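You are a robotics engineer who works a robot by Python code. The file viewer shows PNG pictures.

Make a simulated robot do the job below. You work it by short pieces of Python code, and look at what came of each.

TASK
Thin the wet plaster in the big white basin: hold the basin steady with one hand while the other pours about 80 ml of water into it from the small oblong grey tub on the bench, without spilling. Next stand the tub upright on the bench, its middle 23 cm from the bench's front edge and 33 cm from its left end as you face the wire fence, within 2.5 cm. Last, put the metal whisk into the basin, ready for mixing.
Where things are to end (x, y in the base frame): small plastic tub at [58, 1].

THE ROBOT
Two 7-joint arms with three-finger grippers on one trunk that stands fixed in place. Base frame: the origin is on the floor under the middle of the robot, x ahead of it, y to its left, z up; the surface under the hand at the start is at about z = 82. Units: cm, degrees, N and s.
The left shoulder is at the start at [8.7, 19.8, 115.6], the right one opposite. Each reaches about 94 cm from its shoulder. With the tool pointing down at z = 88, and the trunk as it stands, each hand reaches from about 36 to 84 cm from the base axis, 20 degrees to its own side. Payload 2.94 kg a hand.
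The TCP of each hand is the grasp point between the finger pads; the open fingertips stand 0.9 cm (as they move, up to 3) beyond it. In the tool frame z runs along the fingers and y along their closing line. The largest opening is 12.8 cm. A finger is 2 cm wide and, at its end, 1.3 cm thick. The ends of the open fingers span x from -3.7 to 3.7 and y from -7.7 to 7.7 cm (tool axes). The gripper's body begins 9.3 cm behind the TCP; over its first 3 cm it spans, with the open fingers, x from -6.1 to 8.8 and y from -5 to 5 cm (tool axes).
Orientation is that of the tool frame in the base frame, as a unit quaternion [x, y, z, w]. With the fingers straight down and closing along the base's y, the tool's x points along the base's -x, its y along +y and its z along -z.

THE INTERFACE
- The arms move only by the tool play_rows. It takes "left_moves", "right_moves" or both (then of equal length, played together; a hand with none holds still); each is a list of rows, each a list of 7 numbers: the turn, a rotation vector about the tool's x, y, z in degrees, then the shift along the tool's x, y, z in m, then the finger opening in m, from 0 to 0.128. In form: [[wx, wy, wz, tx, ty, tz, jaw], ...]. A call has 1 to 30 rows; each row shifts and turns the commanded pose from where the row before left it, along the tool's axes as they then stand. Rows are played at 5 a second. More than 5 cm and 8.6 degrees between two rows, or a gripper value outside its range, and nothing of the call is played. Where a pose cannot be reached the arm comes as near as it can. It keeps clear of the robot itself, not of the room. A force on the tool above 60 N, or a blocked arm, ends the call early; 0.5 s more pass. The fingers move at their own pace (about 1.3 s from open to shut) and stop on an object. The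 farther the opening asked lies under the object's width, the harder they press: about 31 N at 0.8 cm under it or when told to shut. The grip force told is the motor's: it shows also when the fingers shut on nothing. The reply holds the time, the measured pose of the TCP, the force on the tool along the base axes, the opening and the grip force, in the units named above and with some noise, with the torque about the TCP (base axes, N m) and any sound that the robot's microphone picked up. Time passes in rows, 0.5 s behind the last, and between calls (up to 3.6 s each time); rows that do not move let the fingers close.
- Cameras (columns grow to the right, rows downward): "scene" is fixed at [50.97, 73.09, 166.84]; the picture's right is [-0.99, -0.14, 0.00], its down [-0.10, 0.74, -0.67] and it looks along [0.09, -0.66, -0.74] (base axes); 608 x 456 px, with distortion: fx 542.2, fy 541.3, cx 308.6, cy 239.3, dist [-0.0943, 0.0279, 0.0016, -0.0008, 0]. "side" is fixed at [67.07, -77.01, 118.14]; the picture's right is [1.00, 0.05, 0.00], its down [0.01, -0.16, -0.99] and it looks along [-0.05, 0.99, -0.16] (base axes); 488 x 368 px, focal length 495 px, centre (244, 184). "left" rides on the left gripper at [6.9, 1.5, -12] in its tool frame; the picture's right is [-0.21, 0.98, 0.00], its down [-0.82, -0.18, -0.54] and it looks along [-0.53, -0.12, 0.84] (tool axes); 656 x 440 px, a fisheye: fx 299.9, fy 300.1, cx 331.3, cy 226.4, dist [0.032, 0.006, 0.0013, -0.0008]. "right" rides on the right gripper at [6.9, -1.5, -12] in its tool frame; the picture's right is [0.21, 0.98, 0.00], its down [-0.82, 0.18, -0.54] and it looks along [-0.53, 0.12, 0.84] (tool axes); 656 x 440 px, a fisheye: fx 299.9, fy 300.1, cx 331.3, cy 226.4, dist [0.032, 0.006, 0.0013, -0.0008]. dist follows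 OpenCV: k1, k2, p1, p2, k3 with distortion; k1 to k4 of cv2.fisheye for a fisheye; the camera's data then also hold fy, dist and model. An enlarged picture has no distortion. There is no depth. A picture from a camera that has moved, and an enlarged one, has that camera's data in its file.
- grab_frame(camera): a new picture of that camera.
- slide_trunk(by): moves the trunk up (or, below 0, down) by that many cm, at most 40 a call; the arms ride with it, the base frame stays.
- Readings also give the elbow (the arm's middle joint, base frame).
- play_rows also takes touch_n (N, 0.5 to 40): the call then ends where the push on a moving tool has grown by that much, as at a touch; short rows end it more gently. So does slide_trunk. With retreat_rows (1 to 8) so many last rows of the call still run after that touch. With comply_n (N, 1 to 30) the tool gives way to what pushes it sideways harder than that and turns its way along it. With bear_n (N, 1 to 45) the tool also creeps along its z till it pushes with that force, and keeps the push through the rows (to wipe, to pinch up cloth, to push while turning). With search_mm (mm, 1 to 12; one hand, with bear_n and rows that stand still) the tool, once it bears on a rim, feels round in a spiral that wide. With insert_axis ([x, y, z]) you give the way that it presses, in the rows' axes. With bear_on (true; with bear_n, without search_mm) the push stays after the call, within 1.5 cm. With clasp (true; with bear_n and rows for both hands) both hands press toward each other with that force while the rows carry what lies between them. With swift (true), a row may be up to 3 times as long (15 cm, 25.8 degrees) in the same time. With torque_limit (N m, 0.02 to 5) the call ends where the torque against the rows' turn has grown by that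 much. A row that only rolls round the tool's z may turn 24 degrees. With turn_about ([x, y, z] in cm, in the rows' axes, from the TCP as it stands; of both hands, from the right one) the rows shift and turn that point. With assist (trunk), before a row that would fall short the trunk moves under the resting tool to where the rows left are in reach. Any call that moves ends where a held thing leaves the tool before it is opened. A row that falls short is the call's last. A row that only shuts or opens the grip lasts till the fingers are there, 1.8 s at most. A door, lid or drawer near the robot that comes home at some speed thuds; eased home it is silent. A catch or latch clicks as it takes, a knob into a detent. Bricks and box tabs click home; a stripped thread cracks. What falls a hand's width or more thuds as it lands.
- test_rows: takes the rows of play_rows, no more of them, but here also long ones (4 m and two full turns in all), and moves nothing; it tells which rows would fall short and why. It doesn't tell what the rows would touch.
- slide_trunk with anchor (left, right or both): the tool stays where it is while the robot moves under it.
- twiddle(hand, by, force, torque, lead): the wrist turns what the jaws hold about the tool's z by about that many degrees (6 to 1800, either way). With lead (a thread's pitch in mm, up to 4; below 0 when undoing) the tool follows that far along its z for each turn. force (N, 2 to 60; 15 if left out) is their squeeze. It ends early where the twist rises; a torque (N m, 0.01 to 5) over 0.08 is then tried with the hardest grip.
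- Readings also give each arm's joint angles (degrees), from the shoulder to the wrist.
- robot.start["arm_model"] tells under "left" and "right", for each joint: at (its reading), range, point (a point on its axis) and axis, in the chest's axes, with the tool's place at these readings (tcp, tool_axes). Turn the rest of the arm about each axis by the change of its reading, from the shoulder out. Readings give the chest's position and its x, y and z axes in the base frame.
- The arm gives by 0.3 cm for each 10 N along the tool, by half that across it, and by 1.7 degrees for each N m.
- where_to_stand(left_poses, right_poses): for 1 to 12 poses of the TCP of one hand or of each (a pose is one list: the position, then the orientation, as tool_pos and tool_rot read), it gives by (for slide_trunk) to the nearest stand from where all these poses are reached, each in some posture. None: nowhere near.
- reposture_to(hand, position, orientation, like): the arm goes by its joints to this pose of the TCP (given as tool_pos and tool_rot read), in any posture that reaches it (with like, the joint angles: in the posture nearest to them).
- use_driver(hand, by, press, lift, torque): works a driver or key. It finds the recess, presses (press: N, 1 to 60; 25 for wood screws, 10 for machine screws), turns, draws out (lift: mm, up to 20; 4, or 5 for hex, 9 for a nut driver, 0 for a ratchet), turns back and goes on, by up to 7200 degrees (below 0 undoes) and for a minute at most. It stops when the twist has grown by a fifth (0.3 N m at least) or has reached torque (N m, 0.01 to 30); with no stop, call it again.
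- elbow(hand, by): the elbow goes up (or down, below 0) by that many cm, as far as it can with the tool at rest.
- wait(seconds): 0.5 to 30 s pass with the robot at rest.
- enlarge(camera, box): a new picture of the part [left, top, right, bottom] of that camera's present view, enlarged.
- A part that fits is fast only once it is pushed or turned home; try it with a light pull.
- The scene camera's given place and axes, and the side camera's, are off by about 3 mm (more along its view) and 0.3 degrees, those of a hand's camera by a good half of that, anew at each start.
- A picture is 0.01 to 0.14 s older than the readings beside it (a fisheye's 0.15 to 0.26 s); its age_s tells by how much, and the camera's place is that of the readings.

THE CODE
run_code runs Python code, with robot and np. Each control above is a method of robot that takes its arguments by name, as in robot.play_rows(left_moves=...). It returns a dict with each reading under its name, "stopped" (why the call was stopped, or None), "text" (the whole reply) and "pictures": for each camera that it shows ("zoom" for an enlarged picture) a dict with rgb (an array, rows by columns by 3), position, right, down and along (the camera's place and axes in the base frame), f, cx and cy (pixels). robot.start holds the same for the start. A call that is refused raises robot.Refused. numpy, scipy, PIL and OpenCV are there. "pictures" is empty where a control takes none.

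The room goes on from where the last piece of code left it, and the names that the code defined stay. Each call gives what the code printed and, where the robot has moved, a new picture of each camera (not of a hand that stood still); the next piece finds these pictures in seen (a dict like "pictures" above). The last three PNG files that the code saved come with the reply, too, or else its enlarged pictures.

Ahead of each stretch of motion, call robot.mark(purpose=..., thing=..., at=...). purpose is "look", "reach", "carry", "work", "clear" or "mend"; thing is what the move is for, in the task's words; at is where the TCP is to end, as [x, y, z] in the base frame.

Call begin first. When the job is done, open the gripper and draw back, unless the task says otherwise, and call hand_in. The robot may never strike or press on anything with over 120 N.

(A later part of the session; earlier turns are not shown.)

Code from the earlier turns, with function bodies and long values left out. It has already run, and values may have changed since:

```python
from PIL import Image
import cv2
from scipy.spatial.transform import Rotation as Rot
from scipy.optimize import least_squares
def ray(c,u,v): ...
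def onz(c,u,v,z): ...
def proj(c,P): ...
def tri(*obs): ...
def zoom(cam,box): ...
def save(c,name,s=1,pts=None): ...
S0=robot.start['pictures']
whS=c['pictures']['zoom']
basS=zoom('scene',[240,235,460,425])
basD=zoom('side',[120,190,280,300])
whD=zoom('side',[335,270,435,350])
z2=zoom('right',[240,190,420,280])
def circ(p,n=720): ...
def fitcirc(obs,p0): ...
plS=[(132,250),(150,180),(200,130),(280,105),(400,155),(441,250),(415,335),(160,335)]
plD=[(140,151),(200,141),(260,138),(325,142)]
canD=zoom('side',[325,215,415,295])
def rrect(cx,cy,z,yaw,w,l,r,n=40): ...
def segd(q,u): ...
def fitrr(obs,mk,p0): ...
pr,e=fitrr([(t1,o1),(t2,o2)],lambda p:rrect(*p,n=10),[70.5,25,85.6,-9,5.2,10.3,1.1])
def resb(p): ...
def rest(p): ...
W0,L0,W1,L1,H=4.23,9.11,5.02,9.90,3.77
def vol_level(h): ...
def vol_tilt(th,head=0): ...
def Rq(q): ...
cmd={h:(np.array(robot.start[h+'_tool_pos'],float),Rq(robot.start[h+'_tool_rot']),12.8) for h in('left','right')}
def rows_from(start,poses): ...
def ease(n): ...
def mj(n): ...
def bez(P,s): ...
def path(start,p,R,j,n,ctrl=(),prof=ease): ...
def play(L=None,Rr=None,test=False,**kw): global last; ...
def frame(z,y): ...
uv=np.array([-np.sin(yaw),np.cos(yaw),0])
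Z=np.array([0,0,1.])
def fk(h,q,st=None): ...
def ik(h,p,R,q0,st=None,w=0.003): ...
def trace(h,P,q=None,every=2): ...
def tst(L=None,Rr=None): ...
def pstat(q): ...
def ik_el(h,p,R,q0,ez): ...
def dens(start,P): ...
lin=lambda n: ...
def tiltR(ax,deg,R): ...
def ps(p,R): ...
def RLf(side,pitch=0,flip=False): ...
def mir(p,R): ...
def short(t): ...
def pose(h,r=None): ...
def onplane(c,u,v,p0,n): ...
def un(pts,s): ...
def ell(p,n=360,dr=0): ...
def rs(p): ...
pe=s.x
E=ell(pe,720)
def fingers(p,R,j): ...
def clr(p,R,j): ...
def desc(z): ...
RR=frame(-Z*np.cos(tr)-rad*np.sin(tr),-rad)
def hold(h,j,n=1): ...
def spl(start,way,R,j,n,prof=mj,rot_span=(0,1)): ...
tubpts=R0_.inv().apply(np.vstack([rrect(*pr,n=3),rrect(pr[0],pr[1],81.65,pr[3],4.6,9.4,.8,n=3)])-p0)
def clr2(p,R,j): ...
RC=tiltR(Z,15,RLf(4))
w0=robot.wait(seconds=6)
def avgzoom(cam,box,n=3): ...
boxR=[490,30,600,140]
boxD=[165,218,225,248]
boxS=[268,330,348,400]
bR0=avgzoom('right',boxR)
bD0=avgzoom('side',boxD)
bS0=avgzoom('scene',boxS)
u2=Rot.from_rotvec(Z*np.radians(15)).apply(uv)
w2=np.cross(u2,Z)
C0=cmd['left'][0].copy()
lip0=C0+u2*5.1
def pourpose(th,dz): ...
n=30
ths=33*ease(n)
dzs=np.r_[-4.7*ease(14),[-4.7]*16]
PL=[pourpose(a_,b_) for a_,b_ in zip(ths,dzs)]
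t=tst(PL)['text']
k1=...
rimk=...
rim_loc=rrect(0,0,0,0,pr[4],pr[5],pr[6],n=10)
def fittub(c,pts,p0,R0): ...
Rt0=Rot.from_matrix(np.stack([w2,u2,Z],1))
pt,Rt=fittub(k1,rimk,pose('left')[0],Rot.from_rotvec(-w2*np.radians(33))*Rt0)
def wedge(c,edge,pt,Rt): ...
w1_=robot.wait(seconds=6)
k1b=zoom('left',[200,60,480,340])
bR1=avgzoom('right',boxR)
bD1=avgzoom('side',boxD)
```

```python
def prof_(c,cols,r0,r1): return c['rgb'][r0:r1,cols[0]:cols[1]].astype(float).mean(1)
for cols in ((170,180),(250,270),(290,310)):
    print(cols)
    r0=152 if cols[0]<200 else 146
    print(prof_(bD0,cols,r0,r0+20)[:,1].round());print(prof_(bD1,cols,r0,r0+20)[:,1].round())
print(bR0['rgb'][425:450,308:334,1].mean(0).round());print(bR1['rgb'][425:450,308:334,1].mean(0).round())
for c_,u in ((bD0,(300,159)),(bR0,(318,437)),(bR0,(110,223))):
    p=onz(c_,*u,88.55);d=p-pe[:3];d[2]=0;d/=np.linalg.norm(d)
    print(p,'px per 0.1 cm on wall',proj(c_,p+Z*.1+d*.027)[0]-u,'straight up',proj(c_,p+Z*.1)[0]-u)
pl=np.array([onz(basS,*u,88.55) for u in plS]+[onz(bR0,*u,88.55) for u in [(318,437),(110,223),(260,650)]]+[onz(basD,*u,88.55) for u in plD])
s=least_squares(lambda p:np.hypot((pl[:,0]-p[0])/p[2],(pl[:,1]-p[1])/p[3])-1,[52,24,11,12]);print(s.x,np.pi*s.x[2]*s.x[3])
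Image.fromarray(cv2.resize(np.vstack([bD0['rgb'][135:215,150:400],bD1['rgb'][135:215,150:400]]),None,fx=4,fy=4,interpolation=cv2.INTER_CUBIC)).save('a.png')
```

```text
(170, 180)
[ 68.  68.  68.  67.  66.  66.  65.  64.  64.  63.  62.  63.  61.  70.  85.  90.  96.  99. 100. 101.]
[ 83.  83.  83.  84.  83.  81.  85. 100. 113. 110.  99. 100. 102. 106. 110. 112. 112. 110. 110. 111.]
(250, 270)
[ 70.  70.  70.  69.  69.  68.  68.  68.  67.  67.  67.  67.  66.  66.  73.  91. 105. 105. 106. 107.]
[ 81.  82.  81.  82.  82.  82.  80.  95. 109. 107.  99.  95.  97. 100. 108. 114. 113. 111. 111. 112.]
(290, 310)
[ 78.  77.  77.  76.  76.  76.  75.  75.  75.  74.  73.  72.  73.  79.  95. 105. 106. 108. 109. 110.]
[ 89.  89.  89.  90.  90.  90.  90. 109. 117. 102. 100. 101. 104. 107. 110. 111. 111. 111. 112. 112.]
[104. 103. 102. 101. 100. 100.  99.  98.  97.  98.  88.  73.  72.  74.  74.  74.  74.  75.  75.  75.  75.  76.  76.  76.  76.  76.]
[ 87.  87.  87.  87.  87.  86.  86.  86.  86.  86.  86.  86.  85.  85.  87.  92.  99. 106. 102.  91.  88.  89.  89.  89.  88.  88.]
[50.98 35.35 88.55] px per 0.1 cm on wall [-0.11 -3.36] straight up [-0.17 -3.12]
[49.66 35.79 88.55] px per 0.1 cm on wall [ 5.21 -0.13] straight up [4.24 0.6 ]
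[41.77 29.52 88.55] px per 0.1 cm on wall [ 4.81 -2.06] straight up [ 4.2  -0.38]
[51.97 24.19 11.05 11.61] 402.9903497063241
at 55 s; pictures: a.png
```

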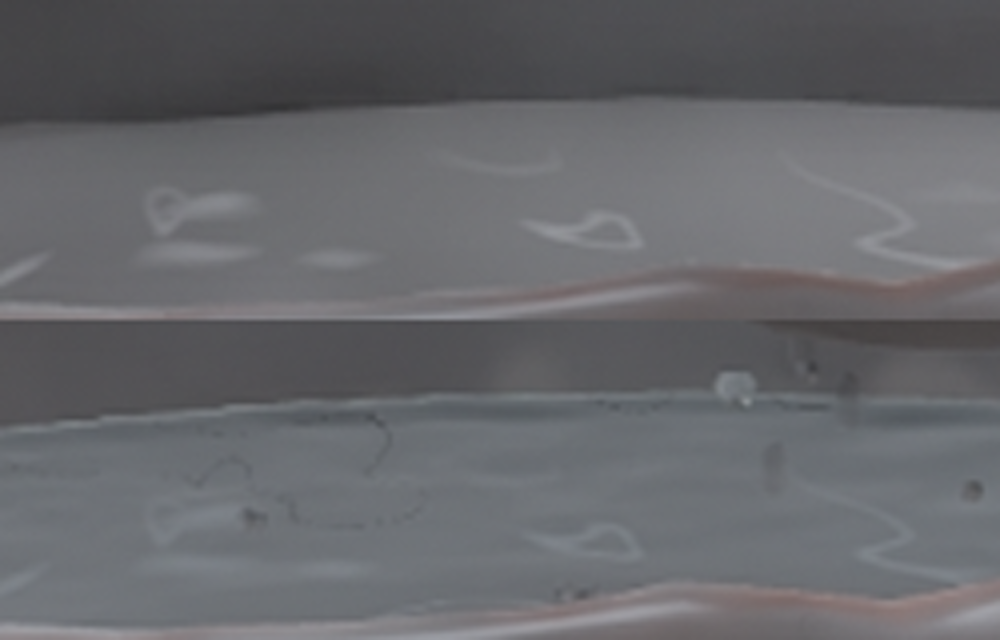

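```python
PL=[pourpose(33+11*s_,-4.7) for s_ in ease(10)];PL+=[PL[-1]]*14
PB=[pourpose(44*(1-s_),-4.7+5.7*s_**1.5) for s_ in ease(18)]
t=tst(PL[:10]+PB)['text'];print(t,np.min([clr2(*x) for x in PL+PB],0))
if 'every row' in t:
    robot.mark(purpose='work',thing='small oblong grey tub',at=[float(x) for x in PL[-1][0]])
    r=play(PL)
    robot.mark(purpose='work',thing='small oblong grey tub',at=[float(x) for x in PB[-1][0]])
    r=play(PB)
    w2_=robot.wait(seconds=6);last=w2_;print(w2_['left_mean force'],w2_['right_mean force'])
    m1=zoom('left',[200,60,480,340]);m2=zoom('side',[185,180,245,225]);m3=zoom('scene',[290,270,360,340])
```

```text
every row is in reach [ 5.13 20.96  5.25]
clock: 65.0
left_tool_pos: [55.41, 24.56, 97.75]
left_tool_rot: [0.676, -0.635, 0.253, 0.276]
left_contact_force: [-0.1, 0.0, 0.0]
left_mean force: [-0.07, 0.01, -0.61]
left_ft_torque: [0.04, 0.0, -0.01]
left_finger_gap: 5.26
left_gripper_force: 10.3
left_joint angles: [51.3, 75.7, -24.8, 93.1, 118.5, -75.1, 112.1]
left_elbow: [23.75, 51.5, 114.84]
right_tool_pos: [43.64, 13.17, 94.43]
right_tool_rot: [0.336, 0.932, 0.127, 0.044]
right_contact_force: [3.0, 0.7, 2.0]
right_mean force: [2.69, 0.32, 0.62]
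right_ft_torque: [-0.09, -0.03, -0.11]
right_finger_gap: 2.08
right_gripper_force: 30.3
right_joint angles: [105.8, 36.5, -81.6, 118.0, -110.9, 74.4, -33.2]
right_elbow: [45.09, -24.8, 121.25]
left joints allow a turn about the tool's z of: [290.0, -70.0]
trunk travel left (down, up): [-44.7, 10.0]
chest position: [4.55, 0.1, 123.9]
chest axes: [[0.9086, 0.0, -0.4177], [0.0, 1.0, 0.0], [0.4177, 0.0, 0.9086]]
left err [ 0.04  0.13 -0.09] [ 0.18  0.1  -0.01]
clock: 69.1
left_tool_pos: [55.51, 23.02, 99.97]
left_tool_rot: [0.739, -0.673, -0.021, 0.027]
left_contact_force: [-0.6, -0.4, -0.3]
left_ft_torque: [0.01, 0.01, 0.0]
left_finger_gap: 5.26
left_gripper_force: 9.6
left_joint angles: [79.6, 70.1, -45.3, 103.4, 87.6, -100.0, 145.1]
left_elbow: [32.98, 46.61, 119.36]
right_tool_pos: [43.64, 13.17, 94.43]
right_tool_rot: [0.336, 0.932, 0.126, 0.045]
right_contact_force: [2.2, 1.4, 0.9]
right_ft_torque: [0.36, -0.54, -0.23]
right_finger_gap: 2.08
right_gripper_force: 30.1
right_joint angles: [105.8, 36.5, -81.6, 117.9, -110.9, 74.5, -33.2]
right_elbow: [45.09, -24.8, 121.25]
left joints allow a turn about the tool's z of: [310.0, -30.0]
trunk travel left (down, up): [-44.7, 10.0]
chest position: [4.55, 0.08, 123.9]
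chest axes: [[0.9086, 0.0001, -0.4177], [0.0, 1.0, 0.0001], [0.4177, -0.0001, 0.9086]]
left err [ 0.01  0.02 -0.03] [-0.29 -0.12  0.19]
[0.02, 0.05, -0.45] [2.42, 0.54, 0.82]
at 75 s; pictures: scene, left, side, 282_zoom.png, 283_zoom.png, 284_zoom.png
```

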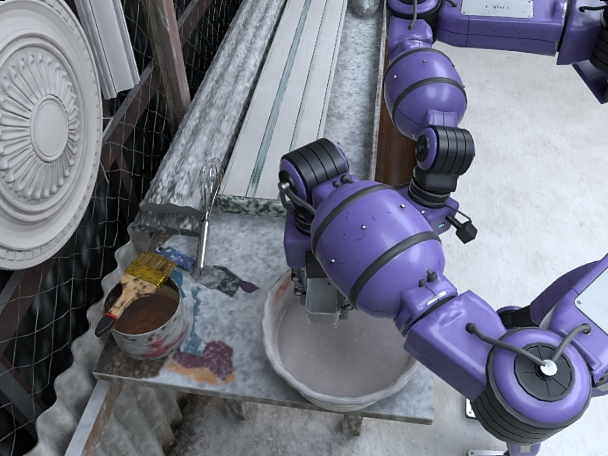

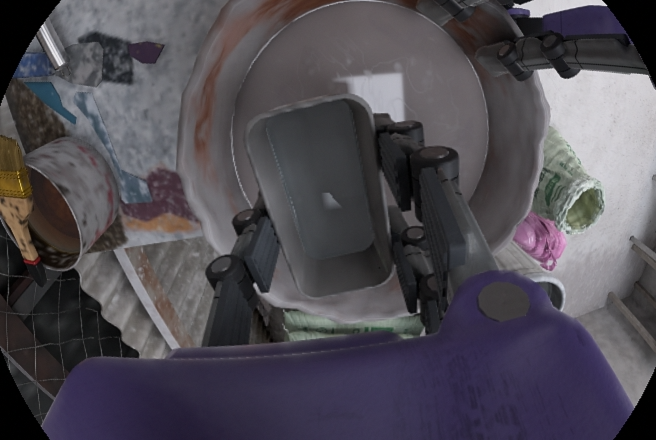

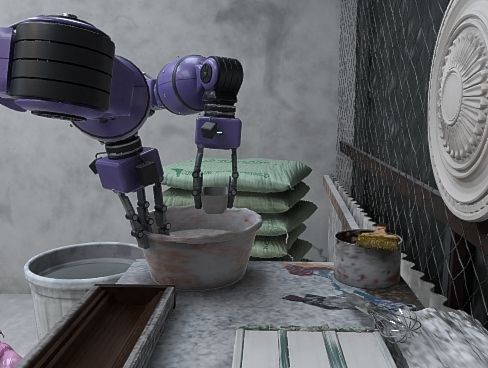

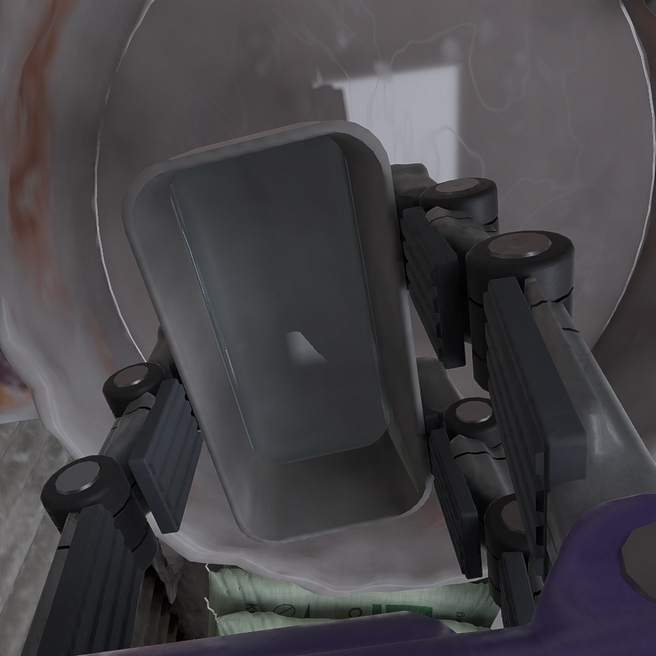

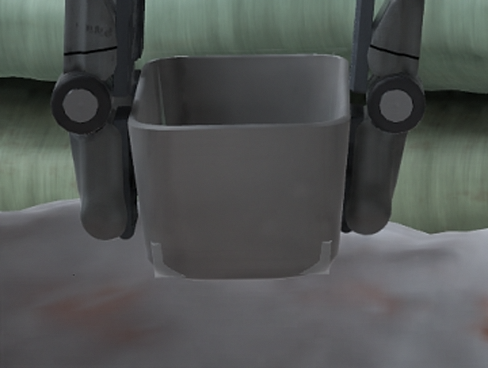

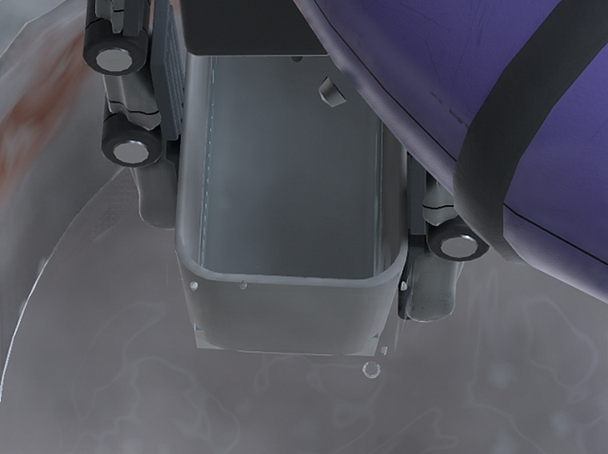

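```python
RP=RLf(4.6);GP=np.array([58.45,1.0,85.5])
pr0=cmd['right'][0]
RH=tiltR(Z,-25,tiltR([0,-1,0],12,Rq([0,1,0,0])));parkR=np.array([42,-20,104.])
P1=hold('right',4.5,2)
P2=spl(P1[-1],[pr0-RR.apply([0,0,4]),[41.5,5,102.5],[41.5,-7,104],parkR],RH,6,16,prof=ease,rot_span=(.15,1))
PL=spl(cmd['left'],[[56.8,14,100.5],[58.1,4.5,99.6],[58.45,1.2,95],[58.45,1,90],GP],RP,4.9,26,prof=ease,rot_span=(0,.6))
print(np.array([np.r_[x[0],clr2(*x)] for x in PL])[::2])
t=tst(hold('left',4.9,3)+PL,[P2[3],P2[8],P2[-1]]+[P2[-1]]*26)['text'];print(t)
```

```text
[[ 55.52  22.88 100.     6.2   21.94   5.57]
 [ 55.65  21.93 100.04   5.95  21.89   5.03]
 [ 55.92  20.09 100.11   5.3   21.8    3.97]
 [ 56.31  17.43 100.25   4.25  21.82   2.8 ]
 [ 56.8   14.03 100.5    3.56  22.26   2.64]
 [ 57.36  10.05 100.8    4.21  23.33   2.95]
 [ 57.91   6.05 100.33   3.9   24.71   2.49]
 [ 58.29   2.8   98.07   3.    25.7    2.53]
 [ 58.46   1.1   94.58   3.56  25.9    3.74]
 [ 58.46   0.95  91.22   3.52  24.94   4.18]
 [ 58.45   1.03  88.5    3.41  23.91   5.81]
 [ 58.45   1.02  86.6    3.78  23.38   7.34]
 [ 58.45   1.    85.62   3.87  23.18   8.19]]
every row is in reach
at 75 s; pictures: scene, side
```

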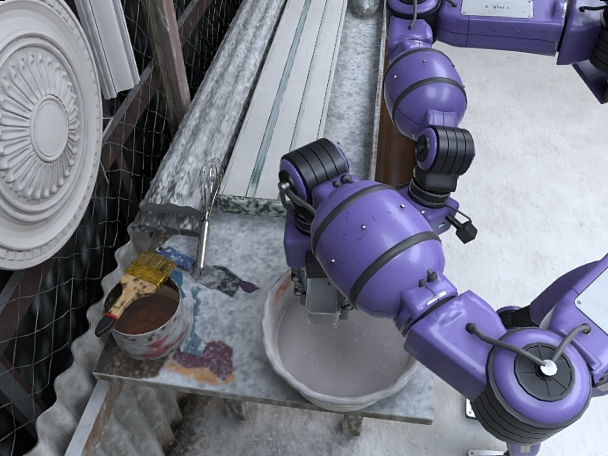

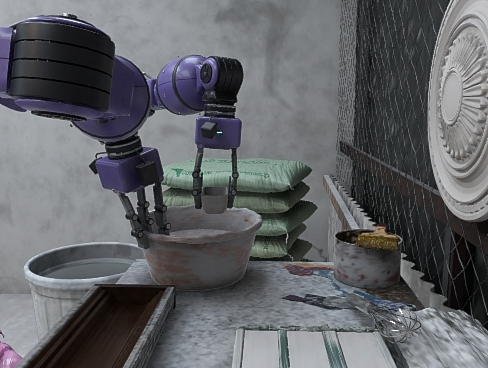

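```python
print('moulding corner',onz(S0['scene'],309,218,81.65),onz(whS,318,215,81.65),'tray',onz(S0['scene'],363,250,86),onz(S0['side'],175,308,81.65))
save(S0['scene'],'a.png',2,np.vstack([rrect(58.45,1,81.65,pr[3],4.6,9.4,1,n=4),rrect(58.45,1,85.6,pr[3],5.4,10.2,1,n=4)]))
print(np.array([x[0] for x in P2]))
t=tst(None,P1+P2)['text'];print(t)
if 'every row' in t:
    robot.mark(purpose='clear',thing='big white basin',at=[float(x) for x in parkR])
    r=play(None,P1+P2)
```

```text
moulding corner [62.45 -8.74 81.65] [82.59 -8.14 81.65] tray [50.1   2.64 86.  ] [50.06  6.39 81.65]
[[ 43.6   13.05  94.72]
 [ 43.44  12.92  95.81]
 [ 43.16  12.56  97.49]
 [ 42.74  11.47  99.36]
 [ 42.17   9.22 101.  ]
 [ 41.62   5.98 102.23]
 [ 41.3    2.36 103.09]
 [ 41.26  -1.29 103.63]
 [ 41.39  -4.89 103.91]
 [ 41.57  -8.36 104.04]
 [ 41.7  -11.59 104.08]
 [ 41.81 -14.45 104.07]
 [ 41.89 -16.8  104.05]
 [ 41.95 -18.55 104.02]
 [ 41.99 -19.64 104.01]
 [ 42.   -20.   104.  ]]
every row is in reach
clock: 79.6
left_tool_pos: [55.51, 23.05, 100.0]
left_tool_rot: [0.739, -0.673, -0.021, 0.027]
left_contact_force: [0.1, 0.6, -0.1]
left_ft_torque: [-0.05, 0.06, 0.01]
left_finger_gap: 5.26
left_gripper_force: 10.3
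left_joint angles: [79.4, 70.0, -45.4, 103.1, 87.6, -99.9, 145.0]
left_elbow: [32.83, 46.43, 119.56]
right_tool_pos: [41.96, -19.96, 103.96]
right_tool_rot: [0.213, 0.972, -0.02, 0.102]
right_contact_force: [-0.8, 0.2, 1.0]
right_ft_torque: [0.03, -0.01, -0.03]
right_finger_gap: 6.03
right_gripper_force: 0.0
right_joint angles: [106.4, 89.1, -76.3, 142.8, -94.3, 83.1, -75.8]
right_elbow: [27.36, -49.76, 132.33]
right joints allow a turn about the tool's z of: [240.0, -90.0]
trunk travel left (down, up): [-44.7, 10.0]
chest position: [4.43, -0.02, 124.07]
chest axes: [[0.9097, -0.0001, -0.4152], [0.0, 1.0, 0.0], [0.4152, 0.0, 0.9097]]
right err [-0.04  0.04 -0.04] [ 0.27 -0.04  0.31]
at 80 s; pictures: scene, right, side, a.png
```

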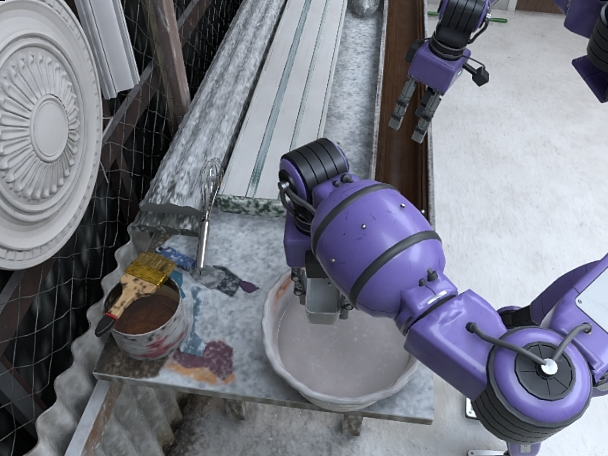

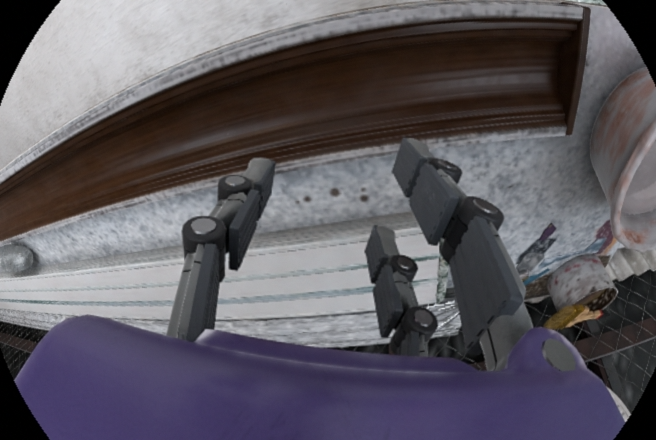

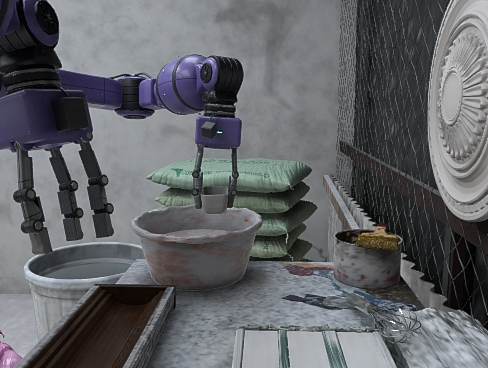

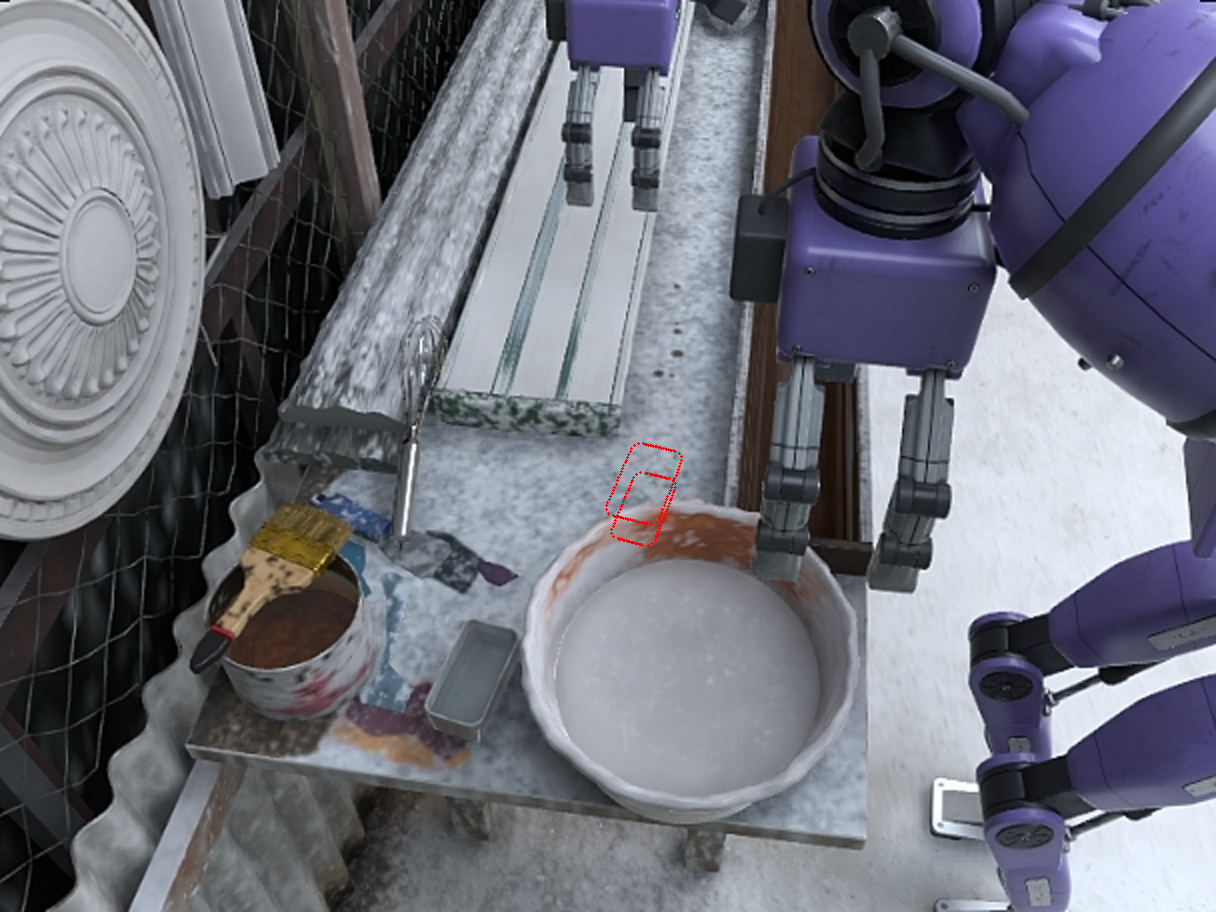

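```python
t=tst(PL)['text'];print(t)
if 'every row' in t:
    robot.mark(purpose='carry',thing='small oblong grey tub',at=[float(x) for x in GP])
    r=play(PL)
    n1=zoom('side',[175,260,275,335]);n2=zoom('scene',[160,190,250,290]);n3=zoom('left',[0,100,200,300])
```

```text
every row is in reach
clock: 85.1
left_tool_pos: [58.46, 1.08, 85.52]
left_tool_rot: [-0.644, 0.764, 0.03, -0.025]
left_contact_force: [-0.8, -0.4, 1.1]
left_ft_torque: [-0.07, 0.13, -0.02]
left_finger_gap: 5.26
left_gripper_force: 10.4
left_joint angles: [84.4, 36.2, -59.9, 83.2, 70.7, -93.1, 141.5]
left_elbow: [41.18, 28.77, 109.85]
right_tool_pos: [41.94, -19.96, 103.96]
right_tool_rot: [0.214, 0.971, -0.02, 0.102]
right_contact_force: [0.1, 0.3, -0.5]
right_ft_torque: [0.0, 0.03, -0.02]
right_finger_gap: 6.03
right_gripper_force: 0.0
right_joint angles: [106.5, 89.1, -76.2, 142.8, -94.2, 83.2, -75.7]
right_elbow: [27.36, -49.76, 132.33]
left joints allow a turn about the tool's z of: [160.0, -30.0]
trunk travel left (down, up): [-44.7, 10.0]
chest position: [4.42, -0.01, 124.02]
chest axes: [[0.9094, 0.0, -0.4158], [0.0, 1.0, 0.0], [0.4158, 0.0, 0.9094]]
left err [0.01 0.08 0.02] [ 0.   -0.13  0.09]
at 85 s; pictures: scene, left, side, 293_zoom.png, 294_zoom.png, 295_zoom.png
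```

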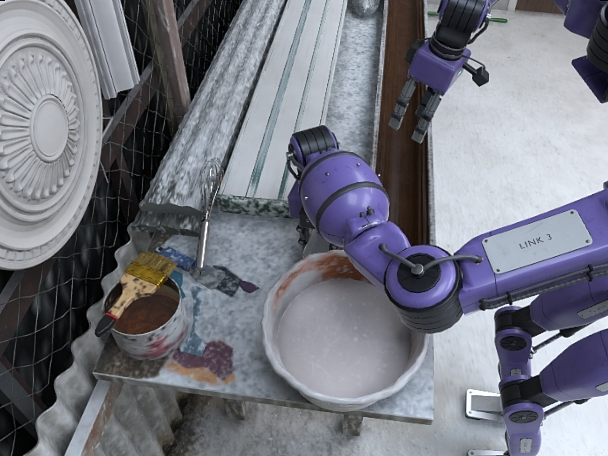

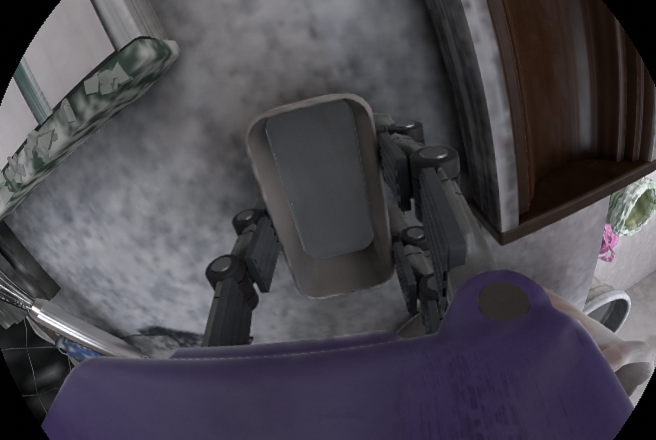

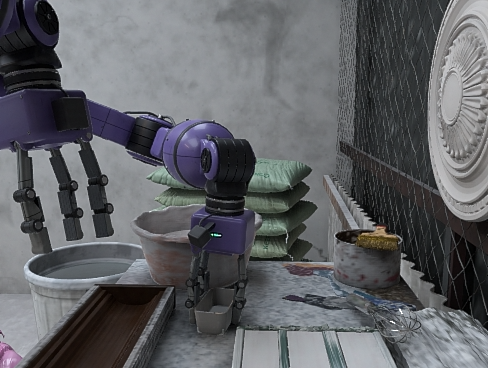

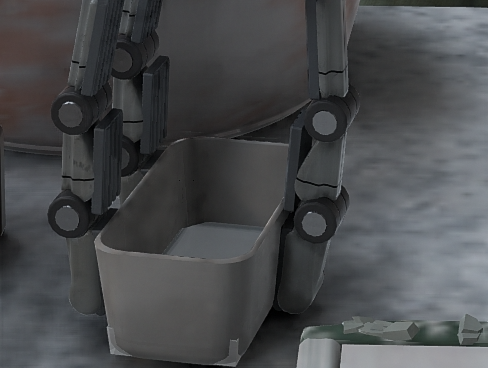

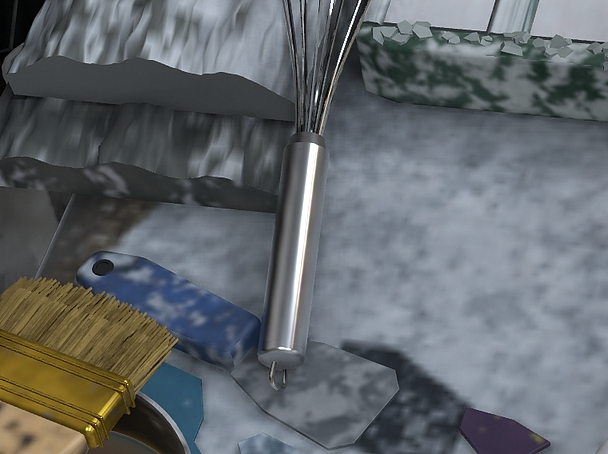

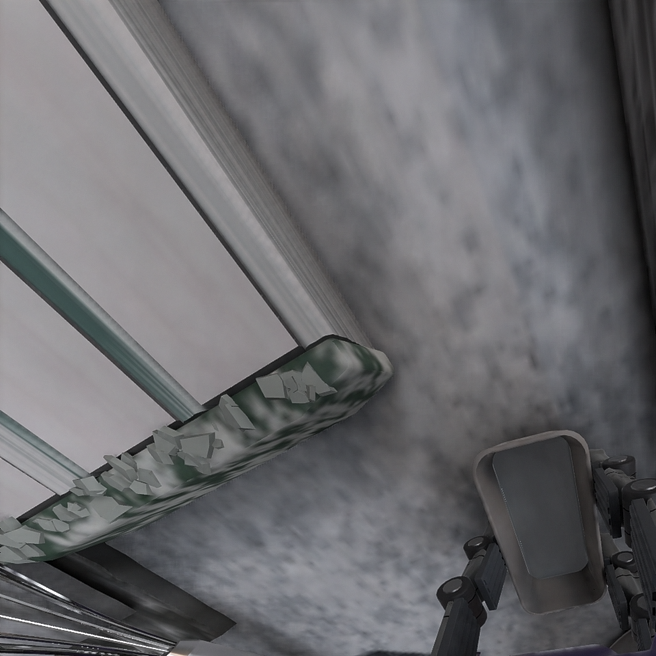

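```python
print('blue hole',tri((n2,103,267),(z2,463,435),(whD,360,165)))
print('blue outline',[onz(n2,*u,83.2).round(1) for u in [(150,258),(205,290),(257,320),(240,345)]])
print('slab base',[onz(n2,*u,81.65).round(1) for u in [(275,212),(150,202)]],'upper',[onz(n2,*u,85).round(1) for u in [(290,100),(150,75)]])
A0,e=tri((n2,281,357),(z2,591,308),(whD,88,130));print(A0,e)
A1,e=tri((n2,307,143),(z2,383,320),(whD,182,181));print(A1,e)
A2,e=tri((whS,303,50),(z2,43,341),(whD,358,277));print(A2,e)
print('diam',43/n2['f']*((A0+A1)/2-n2['position'])@n2['along'],'balloon',106/z2['f']*(A2-z2['position'])@z2['along'])
print('brush',tri((n2,176,343),(canD,180,140)))
ax=(A1-A0)/np.linalg.norm(A1-A0);print(ax,(A2-A0)/np.linalg.norm(A2-A0),np.linalg.norm(A1-A0),np.linalg.norm(A2-A0))
ah=np.array([ax[0],ax[1],0]);ah/=np.linalg.norm(ah);bh=np.cross(Z,ah)
def RW(roll,pitch):
    zz_=-(Z-ax*(ax@Z));zz_/=np.linalg.norm(zz_);t=np.radians(roll)
    z_=zz_*np.cos(t)+bh*np.sin(t);R=frame(z_,np.cross(z_,ax))
    return R*Rot.from_rotvec([0,np.radians(-pitch),0])
for roll in (20,25,30,35):
  for pitch in (0,8,13):
    R=RW(roll,pitch);g_=A0+ax*6.8-R.apply([0,0,2.0])
    C,rr=fingers(g_,R,4.0)
    P_=path(cmd['left'],GP+Z*6,RP,7,2,prof=lin);P_+=path(P_[-1],g_-R.apply([0,0,7]),R,4,6,prof=lin);P_+=path(P_[-1],g_,R,4,3,prof=lin);P_+=path(P_[-1],g_+[-8,2,16],R,4,4,prof=lin)
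    print(roll,pitch,g_,R.apply([1,0,0]),R.apply([0,0,1]),'lowest',(C[:,2]-rr).min().round(2),short(tst(P_)['text']))
```

```text
blue hole (array([91.34,  5.42, 83.26]), [0.27, 0.25, 0.16])
blue outline [array([89.2,  4.9, 83.2]), array([86.2,  6.3, 83.2]), array([83.4,  7.7, 83.2]), array([83.7,  9.2, 83.2])]
slab base [array([85. , -0. , 81.6]), array([91. ,  0.2, 81.6])] upper [array([84.9, -4.2, 85. ]), array([92. , -4.9, 85. ])]
[81.84  9.47 82.97] [0.03, 0.03, 0.03]
[83.3  -1.39 85.43] [0.19, 0.18, 0.14]
[ 84.98 -17.06  89.38] [0.54, 0.55, 0.26]
diam 1.9393135468044553 balloon 4.934631169542458
brush (array([83.32, 15.46, 91.11]), [0.14, 0.14])
[ 0.13 -0.97  0.22] [ 0.11 -0.97  0.23] 11.22661389350803 27.47145746339965
20 0 [81.99  3.21 86.29] [ 0.13 -0.97  0.22] [ 0.37 -0.16 -0.92] lowest 81.89 every row is in reach
20 8 [82.03  2.93 86.34] [ 0.18 -0.98  0.09] [ 0.34 -0.02 -0.94] lowest 82.35 every row is in reach
20 13 [82.07  2.76 86.34] [ 0.21 -0.98  0.01] [ 0.33  0.06 -0.94] lowest 82.65 row 8 (row 8: the arm would meet the robot's body; short by 2.2 cm and 3.0 degrees; another posture of the arm reaches the last pose
25 0 [81.83  3.17 86.23] [ 0.13 -0.97  0.22] [ 0.45 -0.14 -0.88] lowest 81.68 every row is in reach
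25 8 [81.88  2.9  86.27] [ 0.19 -0.98  0.09] [ 0.42 -0.   -0.91] lowest 82.13 every row is in reach
25 13 [81.91  2.73 86.28] [ 0.23 -0.97  0.01] [ 0.4   0.08 -0.91] lowest 82.41 every row is in reach
30 0 [81.68  3.13 86.15] [ 0.13 -0.97  0.22] [ 0.52 -0.12 -0.85] lowest 81.49 every row is in reach
30 8 [81.73  2.86 86.19] [ 0.2  -0.97  0.1 ] [ 0.5   0.02 -0.87] lowest 81.91 every row is in reach
30 13 [81.76  2.69 86.2 ] [ 0.24 -0.97  0.02] [ 0.48  0.1  -0.87] lowest 82.19 every row is in reach
35 0 [81.54  3.09 86.06] [ 0.13 -0.97  0.22] [ 0.59 -0.1  -0.8 ] lowest 81.3 every row is in reach
35 8 [81.58  2.82 86.1 ] [ 0.21 -0.97  0.1 ] [ 0.57  0.03 -0.82] lowest 81.71 every row is in reach
35 13 [81.63  2.65 86.11] [ 0.26 -0.97  0.03] [ 0.55  0.12 -0.83] lowest 81.96 every row is in reach
at 85 s; pictures: scene, side
```

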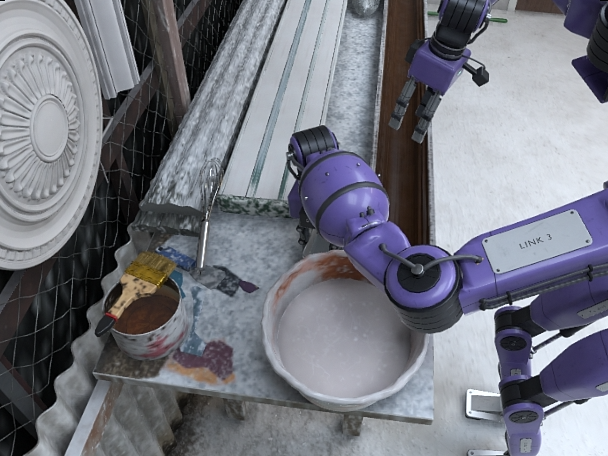

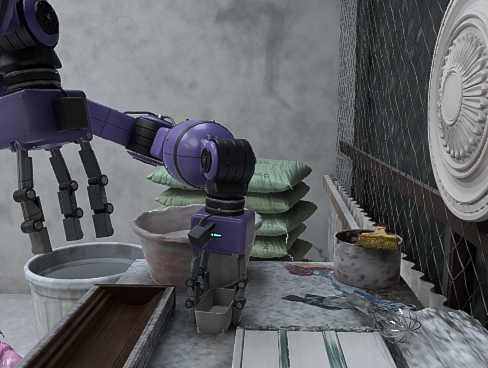

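```python
RWg=RW(24,6);gW=A0+ax*6.9-RWg.apply([0,0,1.95])
P1=hold('left',7.0,2)
P2=spl(P1[-1],[GP+[0.3,0,4],[63,1.2,93.5],[72,2,95],gW-RWg.apply([0,0,6.5]),gW-RWg.apply([0,0,3]),gW],RWg,7.0,26,prof=ease,rot_span=(.1,.7))
P2=[(p,R,7.0 if p[0]<62 else 3.8) for p,R,_ in P2]
TR=rrect(58.45,1.05,85.6,pr[3],5.4,10.25,1,n=6)
for x in P2:
    C,rr=fingers(*x);s_=np.clip((C-A0)@ax,0,11.2)
    print(x[0],x[2],'rim',clr(*x)[:2],'tub',(np.linalg.norm(C[:,None]-TR[None],axis=2).min(1)-rr).min().round(2),'handle',(np.linalg.norm(C-A0-s_[:,None]*ax,axis=1)-rr-.97).min().round(2),'low',(C[:,2]-rr).min().round(2))
t=tst(P1+P2)['text'];print(t)
```

```text
[58.44  1.   85.63] 7.0 rim [ 3.73 23.18] tub 0.85 handle 17.68 low 82.4
[58.42  1.   86.01] 7.0 rim [ 3.66 23.28] tub 0.82 handle 17.73 low 82.78
[58.4   0.99 86.63] 7.0 rim [ 3.59 23.44] tub 0.7 handle 17.81 low 83.4
[58.4   0.99 87.48] 7.0 rim [ 3.41 23.67] tub 0.64 handle 17.91 low 84.25
[58.49  0.99 88.51] 7.0 rim [ 3.17 23.9 ] tub 0.71 handle 18.0 low 85.28
[58.82  1.   89.66] 7.0 rim [ 3.2  24.07] tub 1.59 handle 17.94 low 86.45
[59.53  1.03 90.86] 7.0 rim [ 3.36 24.11] tub 2.67 handle 17.61 low 87.7
[60.66  1.09 92.01] 7.0 rim [ 3.66 23.47] tub 3.65 handle 16.98 low 88.97
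[62.15  1.16 93.04] 3.8 rim [ 4.78 23.38] tub 4.56 handle 17.34 low 90.06
[63.86  1.24 93.89] 3.8 rim [ 5.51 22.23] tub 5.13 handle 16.04 low 90.73
[65.68  1.35 94.52] 3.8 rim [ 6.41 20.98] tub 5.75 handle 14.7 low 91.14
[67.59  1.49 94.9 ] 3.8 rim [ 7.44 19.6 ] tub 6.63 handle 13.29 low 91.3
[69.59  1.68 95.06] 3.8 rim [ 8.54 18.2 ] tub 7.77 handle 11.83 low 91.25
[71.67  1.95 95.02] 3.8 rim [ 9.39 16.78] tub 9.17 handle 10.4 low 91.03
[73.78  2.3  94.81] 3.8 rim [10.35 15.38] tub 10.61 handle 9.06 low 90.69
[75.77  2.65 94.37] 3.8 rim [11.33 14.13] tub 11.83 handle 7.83 low 90.2
[77.49  2.95 93.67] 3.8 rim [11.7  13.14] tub 12.92 handle 6.67 low 89.49
[78.8   3.12 92.68] 3.8 rim [11.92 12.47] tub 13.7 handle 5.38 low 88.5
[79.68  3.14 91.44] 3.8 rim [11.97 12.18] tub 13.84 handle 3.92 low 87.26
[80.25  3.07 90.13] 3.8 rim [11.98 11.96] tub 13.73 handle 2.7 low 85.95
[80.7   3.   88.94] 3.8 rim [12.08 11.89] tub 13.7 handle 1.81 low 84.76
[81.11  2.94 87.97] 3.8 rim [12.27 11.87] tub 13.55 handle 1.25 low 83.79
[81.46  2.91 87.22] 3.8 rim [12.49 11.61] tub 13.34 handle 0.99 low 83.04
[81.72  2.89 86.69] 3.8 rim [12.68 11.24] tub 13.23 handle 0.92 low 82.51
[81.87  2.88 86.36] 3.8 rim [12.81 11.03] tub 13.17 handle 0.93 low 82.18
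[81.93  2.87 86.25] 3.8 rim [12.85 10.96] tub 13.16 handle 0.93 low 82.07
every row is in reach
at 85 s; pictures: scene, side
```

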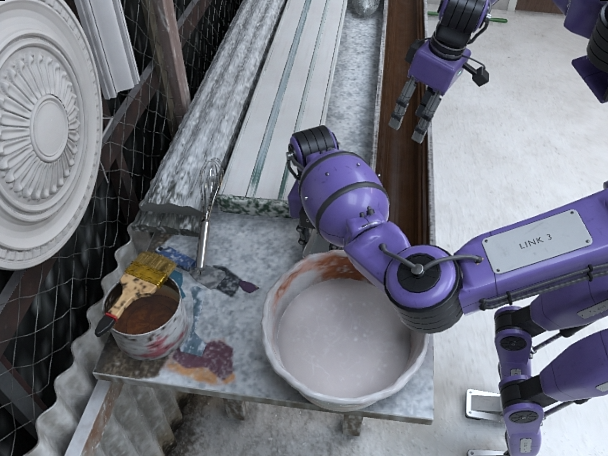

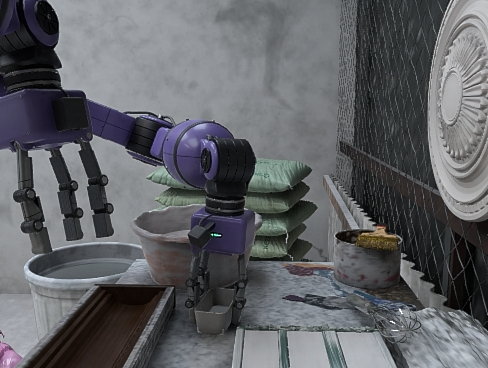

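```python
robot.mark(purpose='reach',thing='metal whisk',at=[float(x) for x in gW])
r=play(P1+[P1[-1]]+P2)
zoom('side',[320,250,440,340]);zoom('scene',[160,190,250,290]);o1_=zoom('left',[180,0,480,300])
```

```text
clock: 91.7
left_tool_pos: [81.8, 2.84, 86.21]
left_tool_rot: [0.756, -0.618, 0.178, -0.118]
left_contact_force: [-0.1, -0.5, -0.3]
left_ft_torque: [0.03, 0.02, -0.01]
left_finger_gap: 3.78
left_gripper_force: 0.1
left_joint angles: [91.0, 25.9, -55.8, 46.4, 52.1, -64.4, 141.4]
left_elbow: [43.31, 21.32, 111.91]
right_tool_pos: [41.93, -19.96, 103.96]
right_tool_rot: [0.214, 0.971, -0.02, 0.102]
right_contact_force: [0.1, 0.1, -0.3]
right_ft_torque: [0.0, -0.01, 0.01]
right_finger_gap: 6.03
right_gripper_force: 0.1
right_joint angles: [106.4, 89.1, -76.2, 142.9, -94.2, 83.2, -75.7]
right_elbow: [27.36, -49.76, 132.33]
left joints allow a turn about the tool's z of: [320.0, -30.0]
trunk travel left (down, up): [-44.7, 10.0]
chest position: [4.43, -0.01, 124.03]
chest axes: [[0.9094, 0.0, -0.4159], [0.0, 1.0, -0.0001], [0.4159, 0.0001, 0.9094]]
left err [-0.13 -0.03 -0.04] [ 0.05 -0.11 -0.12]
at 92 s; pictures: scene, left, side, 313_zoom.png, 314_zoom.png, 315_zoom.png
```

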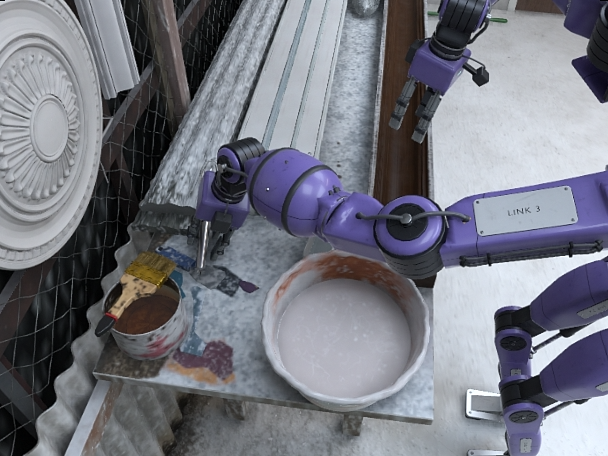

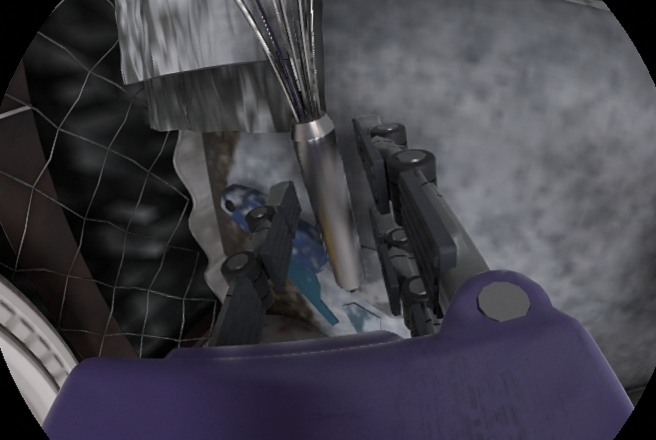

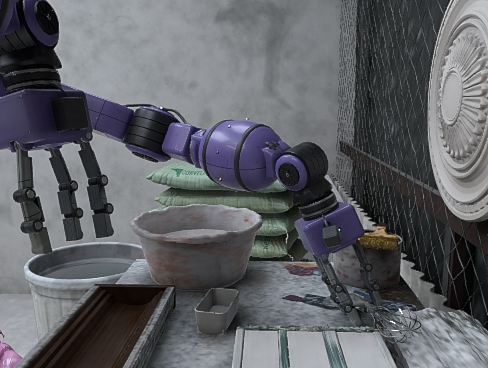

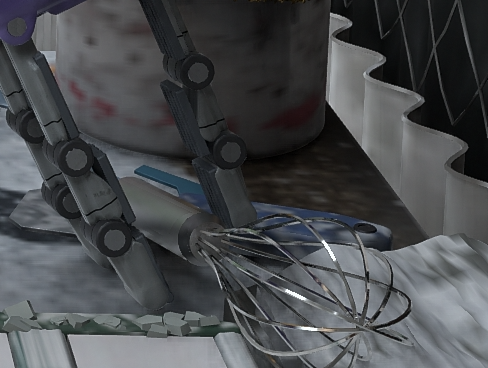

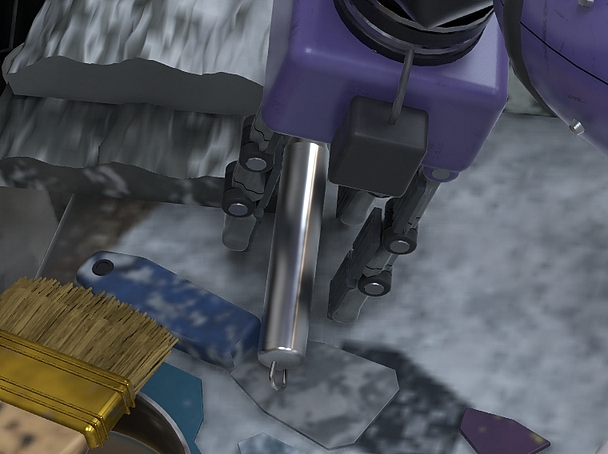

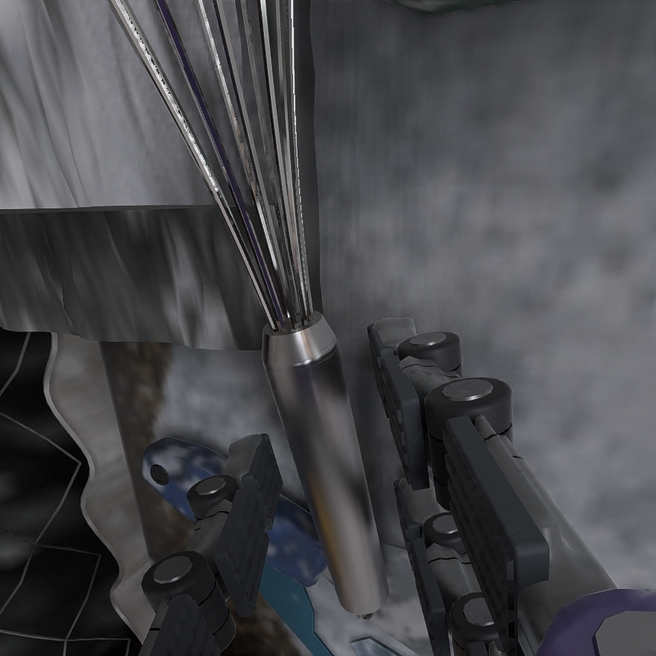

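```python
r=play(hold('left',1.3,4))
pg,Rg=pose('left')
aT=Rg.inv().apply(ax);eT=Rg.inv().apply(A0-pg);eT[1]=0;print(aT,eT)
ss=np.array([-1,0,2,4,6,8,10,11.2,14,17,19,21,22.5,24,25.5,26.5,27.3]);rw=np.array([.4,.97,.97,.97,.97,.97,.97,.8,1.0,1.8,2.3,2.55,2.5,2.3,1.7,1.0,.3])
def wpts(p,R): return p+R.apply(eT+ss[:,None]*aT)
def placepose(al,hd,over,dz=0):
    d=np.array([np.cos(np.radians(hd)),np.sin(np.radians(hd)),0]);a_=d*np.cos(np.radians(al))-Z*np.sin(np.radians(al));up=d*np.sin(np.radians(al))+Z*np.cos(np.radians(al))
    rimp=E[np.argmin((E-pe[:3])@d/np.linalg.norm(E-pe[:3],axis=1))].copy();rimp[2]=93.4
    end=rimp+up*1.57-a_*over+Z*dz
    R=frame(-up,np.cross(-up,a_))*Rot.from_rotvec([0,np.radians(-6),0])
    return end-R.apply(eT),R,1.3
for hd in (180,195,210):
    pp,Rp_,_=placepose(32,hd,3.2)
    W=wpts(pp,Rp_);print(hd,pp,Rp_.apply([0,0,1]),'tip',W[-1],'lowest',(W[:,2]-rw*.85).min(),clr(pp,Rp_,1.94)[0])
    Pc=spl(cmd['left'],[gW+[-1.2,0.3,5],[77,8,101],[69,19,107],pp+[1,-.5,12],pp+Z*6],Rp_,1.3,29,prof=ease,rot_span=(.1,.92))
    cl=[]
    for p,R,_ in Pc:
        W=wpts(p,R);cl.append((np.linalg.norm(W[:,None]-E[None],axis=2).min(1)-rw-.6).min())
    print(np.round(cl,1),short(tst(Pc+[(pp,Rp_,1.3)])['text']))
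```

```text
clock: 93.3
left_tool_pos: [81.82, 2.85, 86.2]
left_tool_rot: [0.757, -0.618, 0.178, -0.117]
left_contact_force: [0.0, -0.3, -0.8]
left_mean force: [0.39, -0.21, 0.21]
left_ft_torque: [0.0, 0.0, 0.04]
left_finger_gap: 2.04
left_gripper_force: 24.8
left_joint angles: [91.0, 25.9, -55.7, 46.4, 52.1, -64.4, 141.5]
left_elbow: [43.31, 21.32, 111.91]
right_tool_pos: [41.94, -19.97, 103.95]
right_tool_rot: [0.214, 0.971, -0.02, 0.102]
right_contact_force: [0.1, 0.0, -0.3]
right_mean force: [0.01, -0.02, -0.04]
right_ft_torque: [0.0, 0.0, -0.01]
right_finger_gap: 6.03
right_gripper_force: 0.0
right_joint angles: [106.4, 89.2, -76.2, 142.9, -94.2, 83.2, -75.7]
right_elbow: [27.36, -49.76, 132.33]
left joints allow a turn about the tool's z of: [320.0, -30.0]
trunk travel left (down, up): [-44.7, 10.0]
chest position: [4.44, -0.02, 124.02]
chest axes: [[0.9094, 0.0, -0.4159], [0.0, 1.0, 0.0], [0.4159, 0.0, 0.9094]]
left err [-0.11 -0.02 -0.05] [-0.05 -0.02 -0.07]
[ 0.99 -0.   -0.1 ] [-6.86  0.    2.66]
180 [59.83 23.88 94.29] [ 0.62 -0.   -0.79] tip [43.75 23.86 81.93] lowest 81.4408660767481 0.5029490971601356
[20.7 20.5 20.1 19.5 18.8 18.  17.2 16.4 15.7 15.2 15.1 15.4 15.4 13.3  9.4  5.4  2.   2.5  5.4  6.9  6.3  5.2  4.6  4.4  4.5  4.9  5.2  5.4  5.2] every row is in reach
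195 [59.62 26.   94.29] [ 0.59  0.16 -0.79] tip [44.09 21.82 81.93] lowest 81.44086607674811 0.5342286176482685
[20.7 20.5 20.  19.5 18.8 18.  17.1 16.2 15.4 14.9 14.7 14.8 15.  14.  10.5  6.7  3.2  2.   4.   5.8  5.9  5.3  4.7  4.5  4.7  5.   5.3  5.4  5.2] every row is in reach
210 [58.99 28.01 94.29] [ 0.53  0.31 -0.79] tip [45.07 19.94 81.93] lowest 81.4408660767481 0.5619771180378743
[20.7 20.5 20.  19.4 18.7 17.9 16.9 16.  15.1 14.5 14.2 14.1 14.3 13.8 11.1  7.6  4.3  2.4  3.3  5.   5.7  5.4  5.   4.9  5.1  5.3  5.6  5.4  5.2] every row is in reach
at 93 s; pictures: scene, left, side
```

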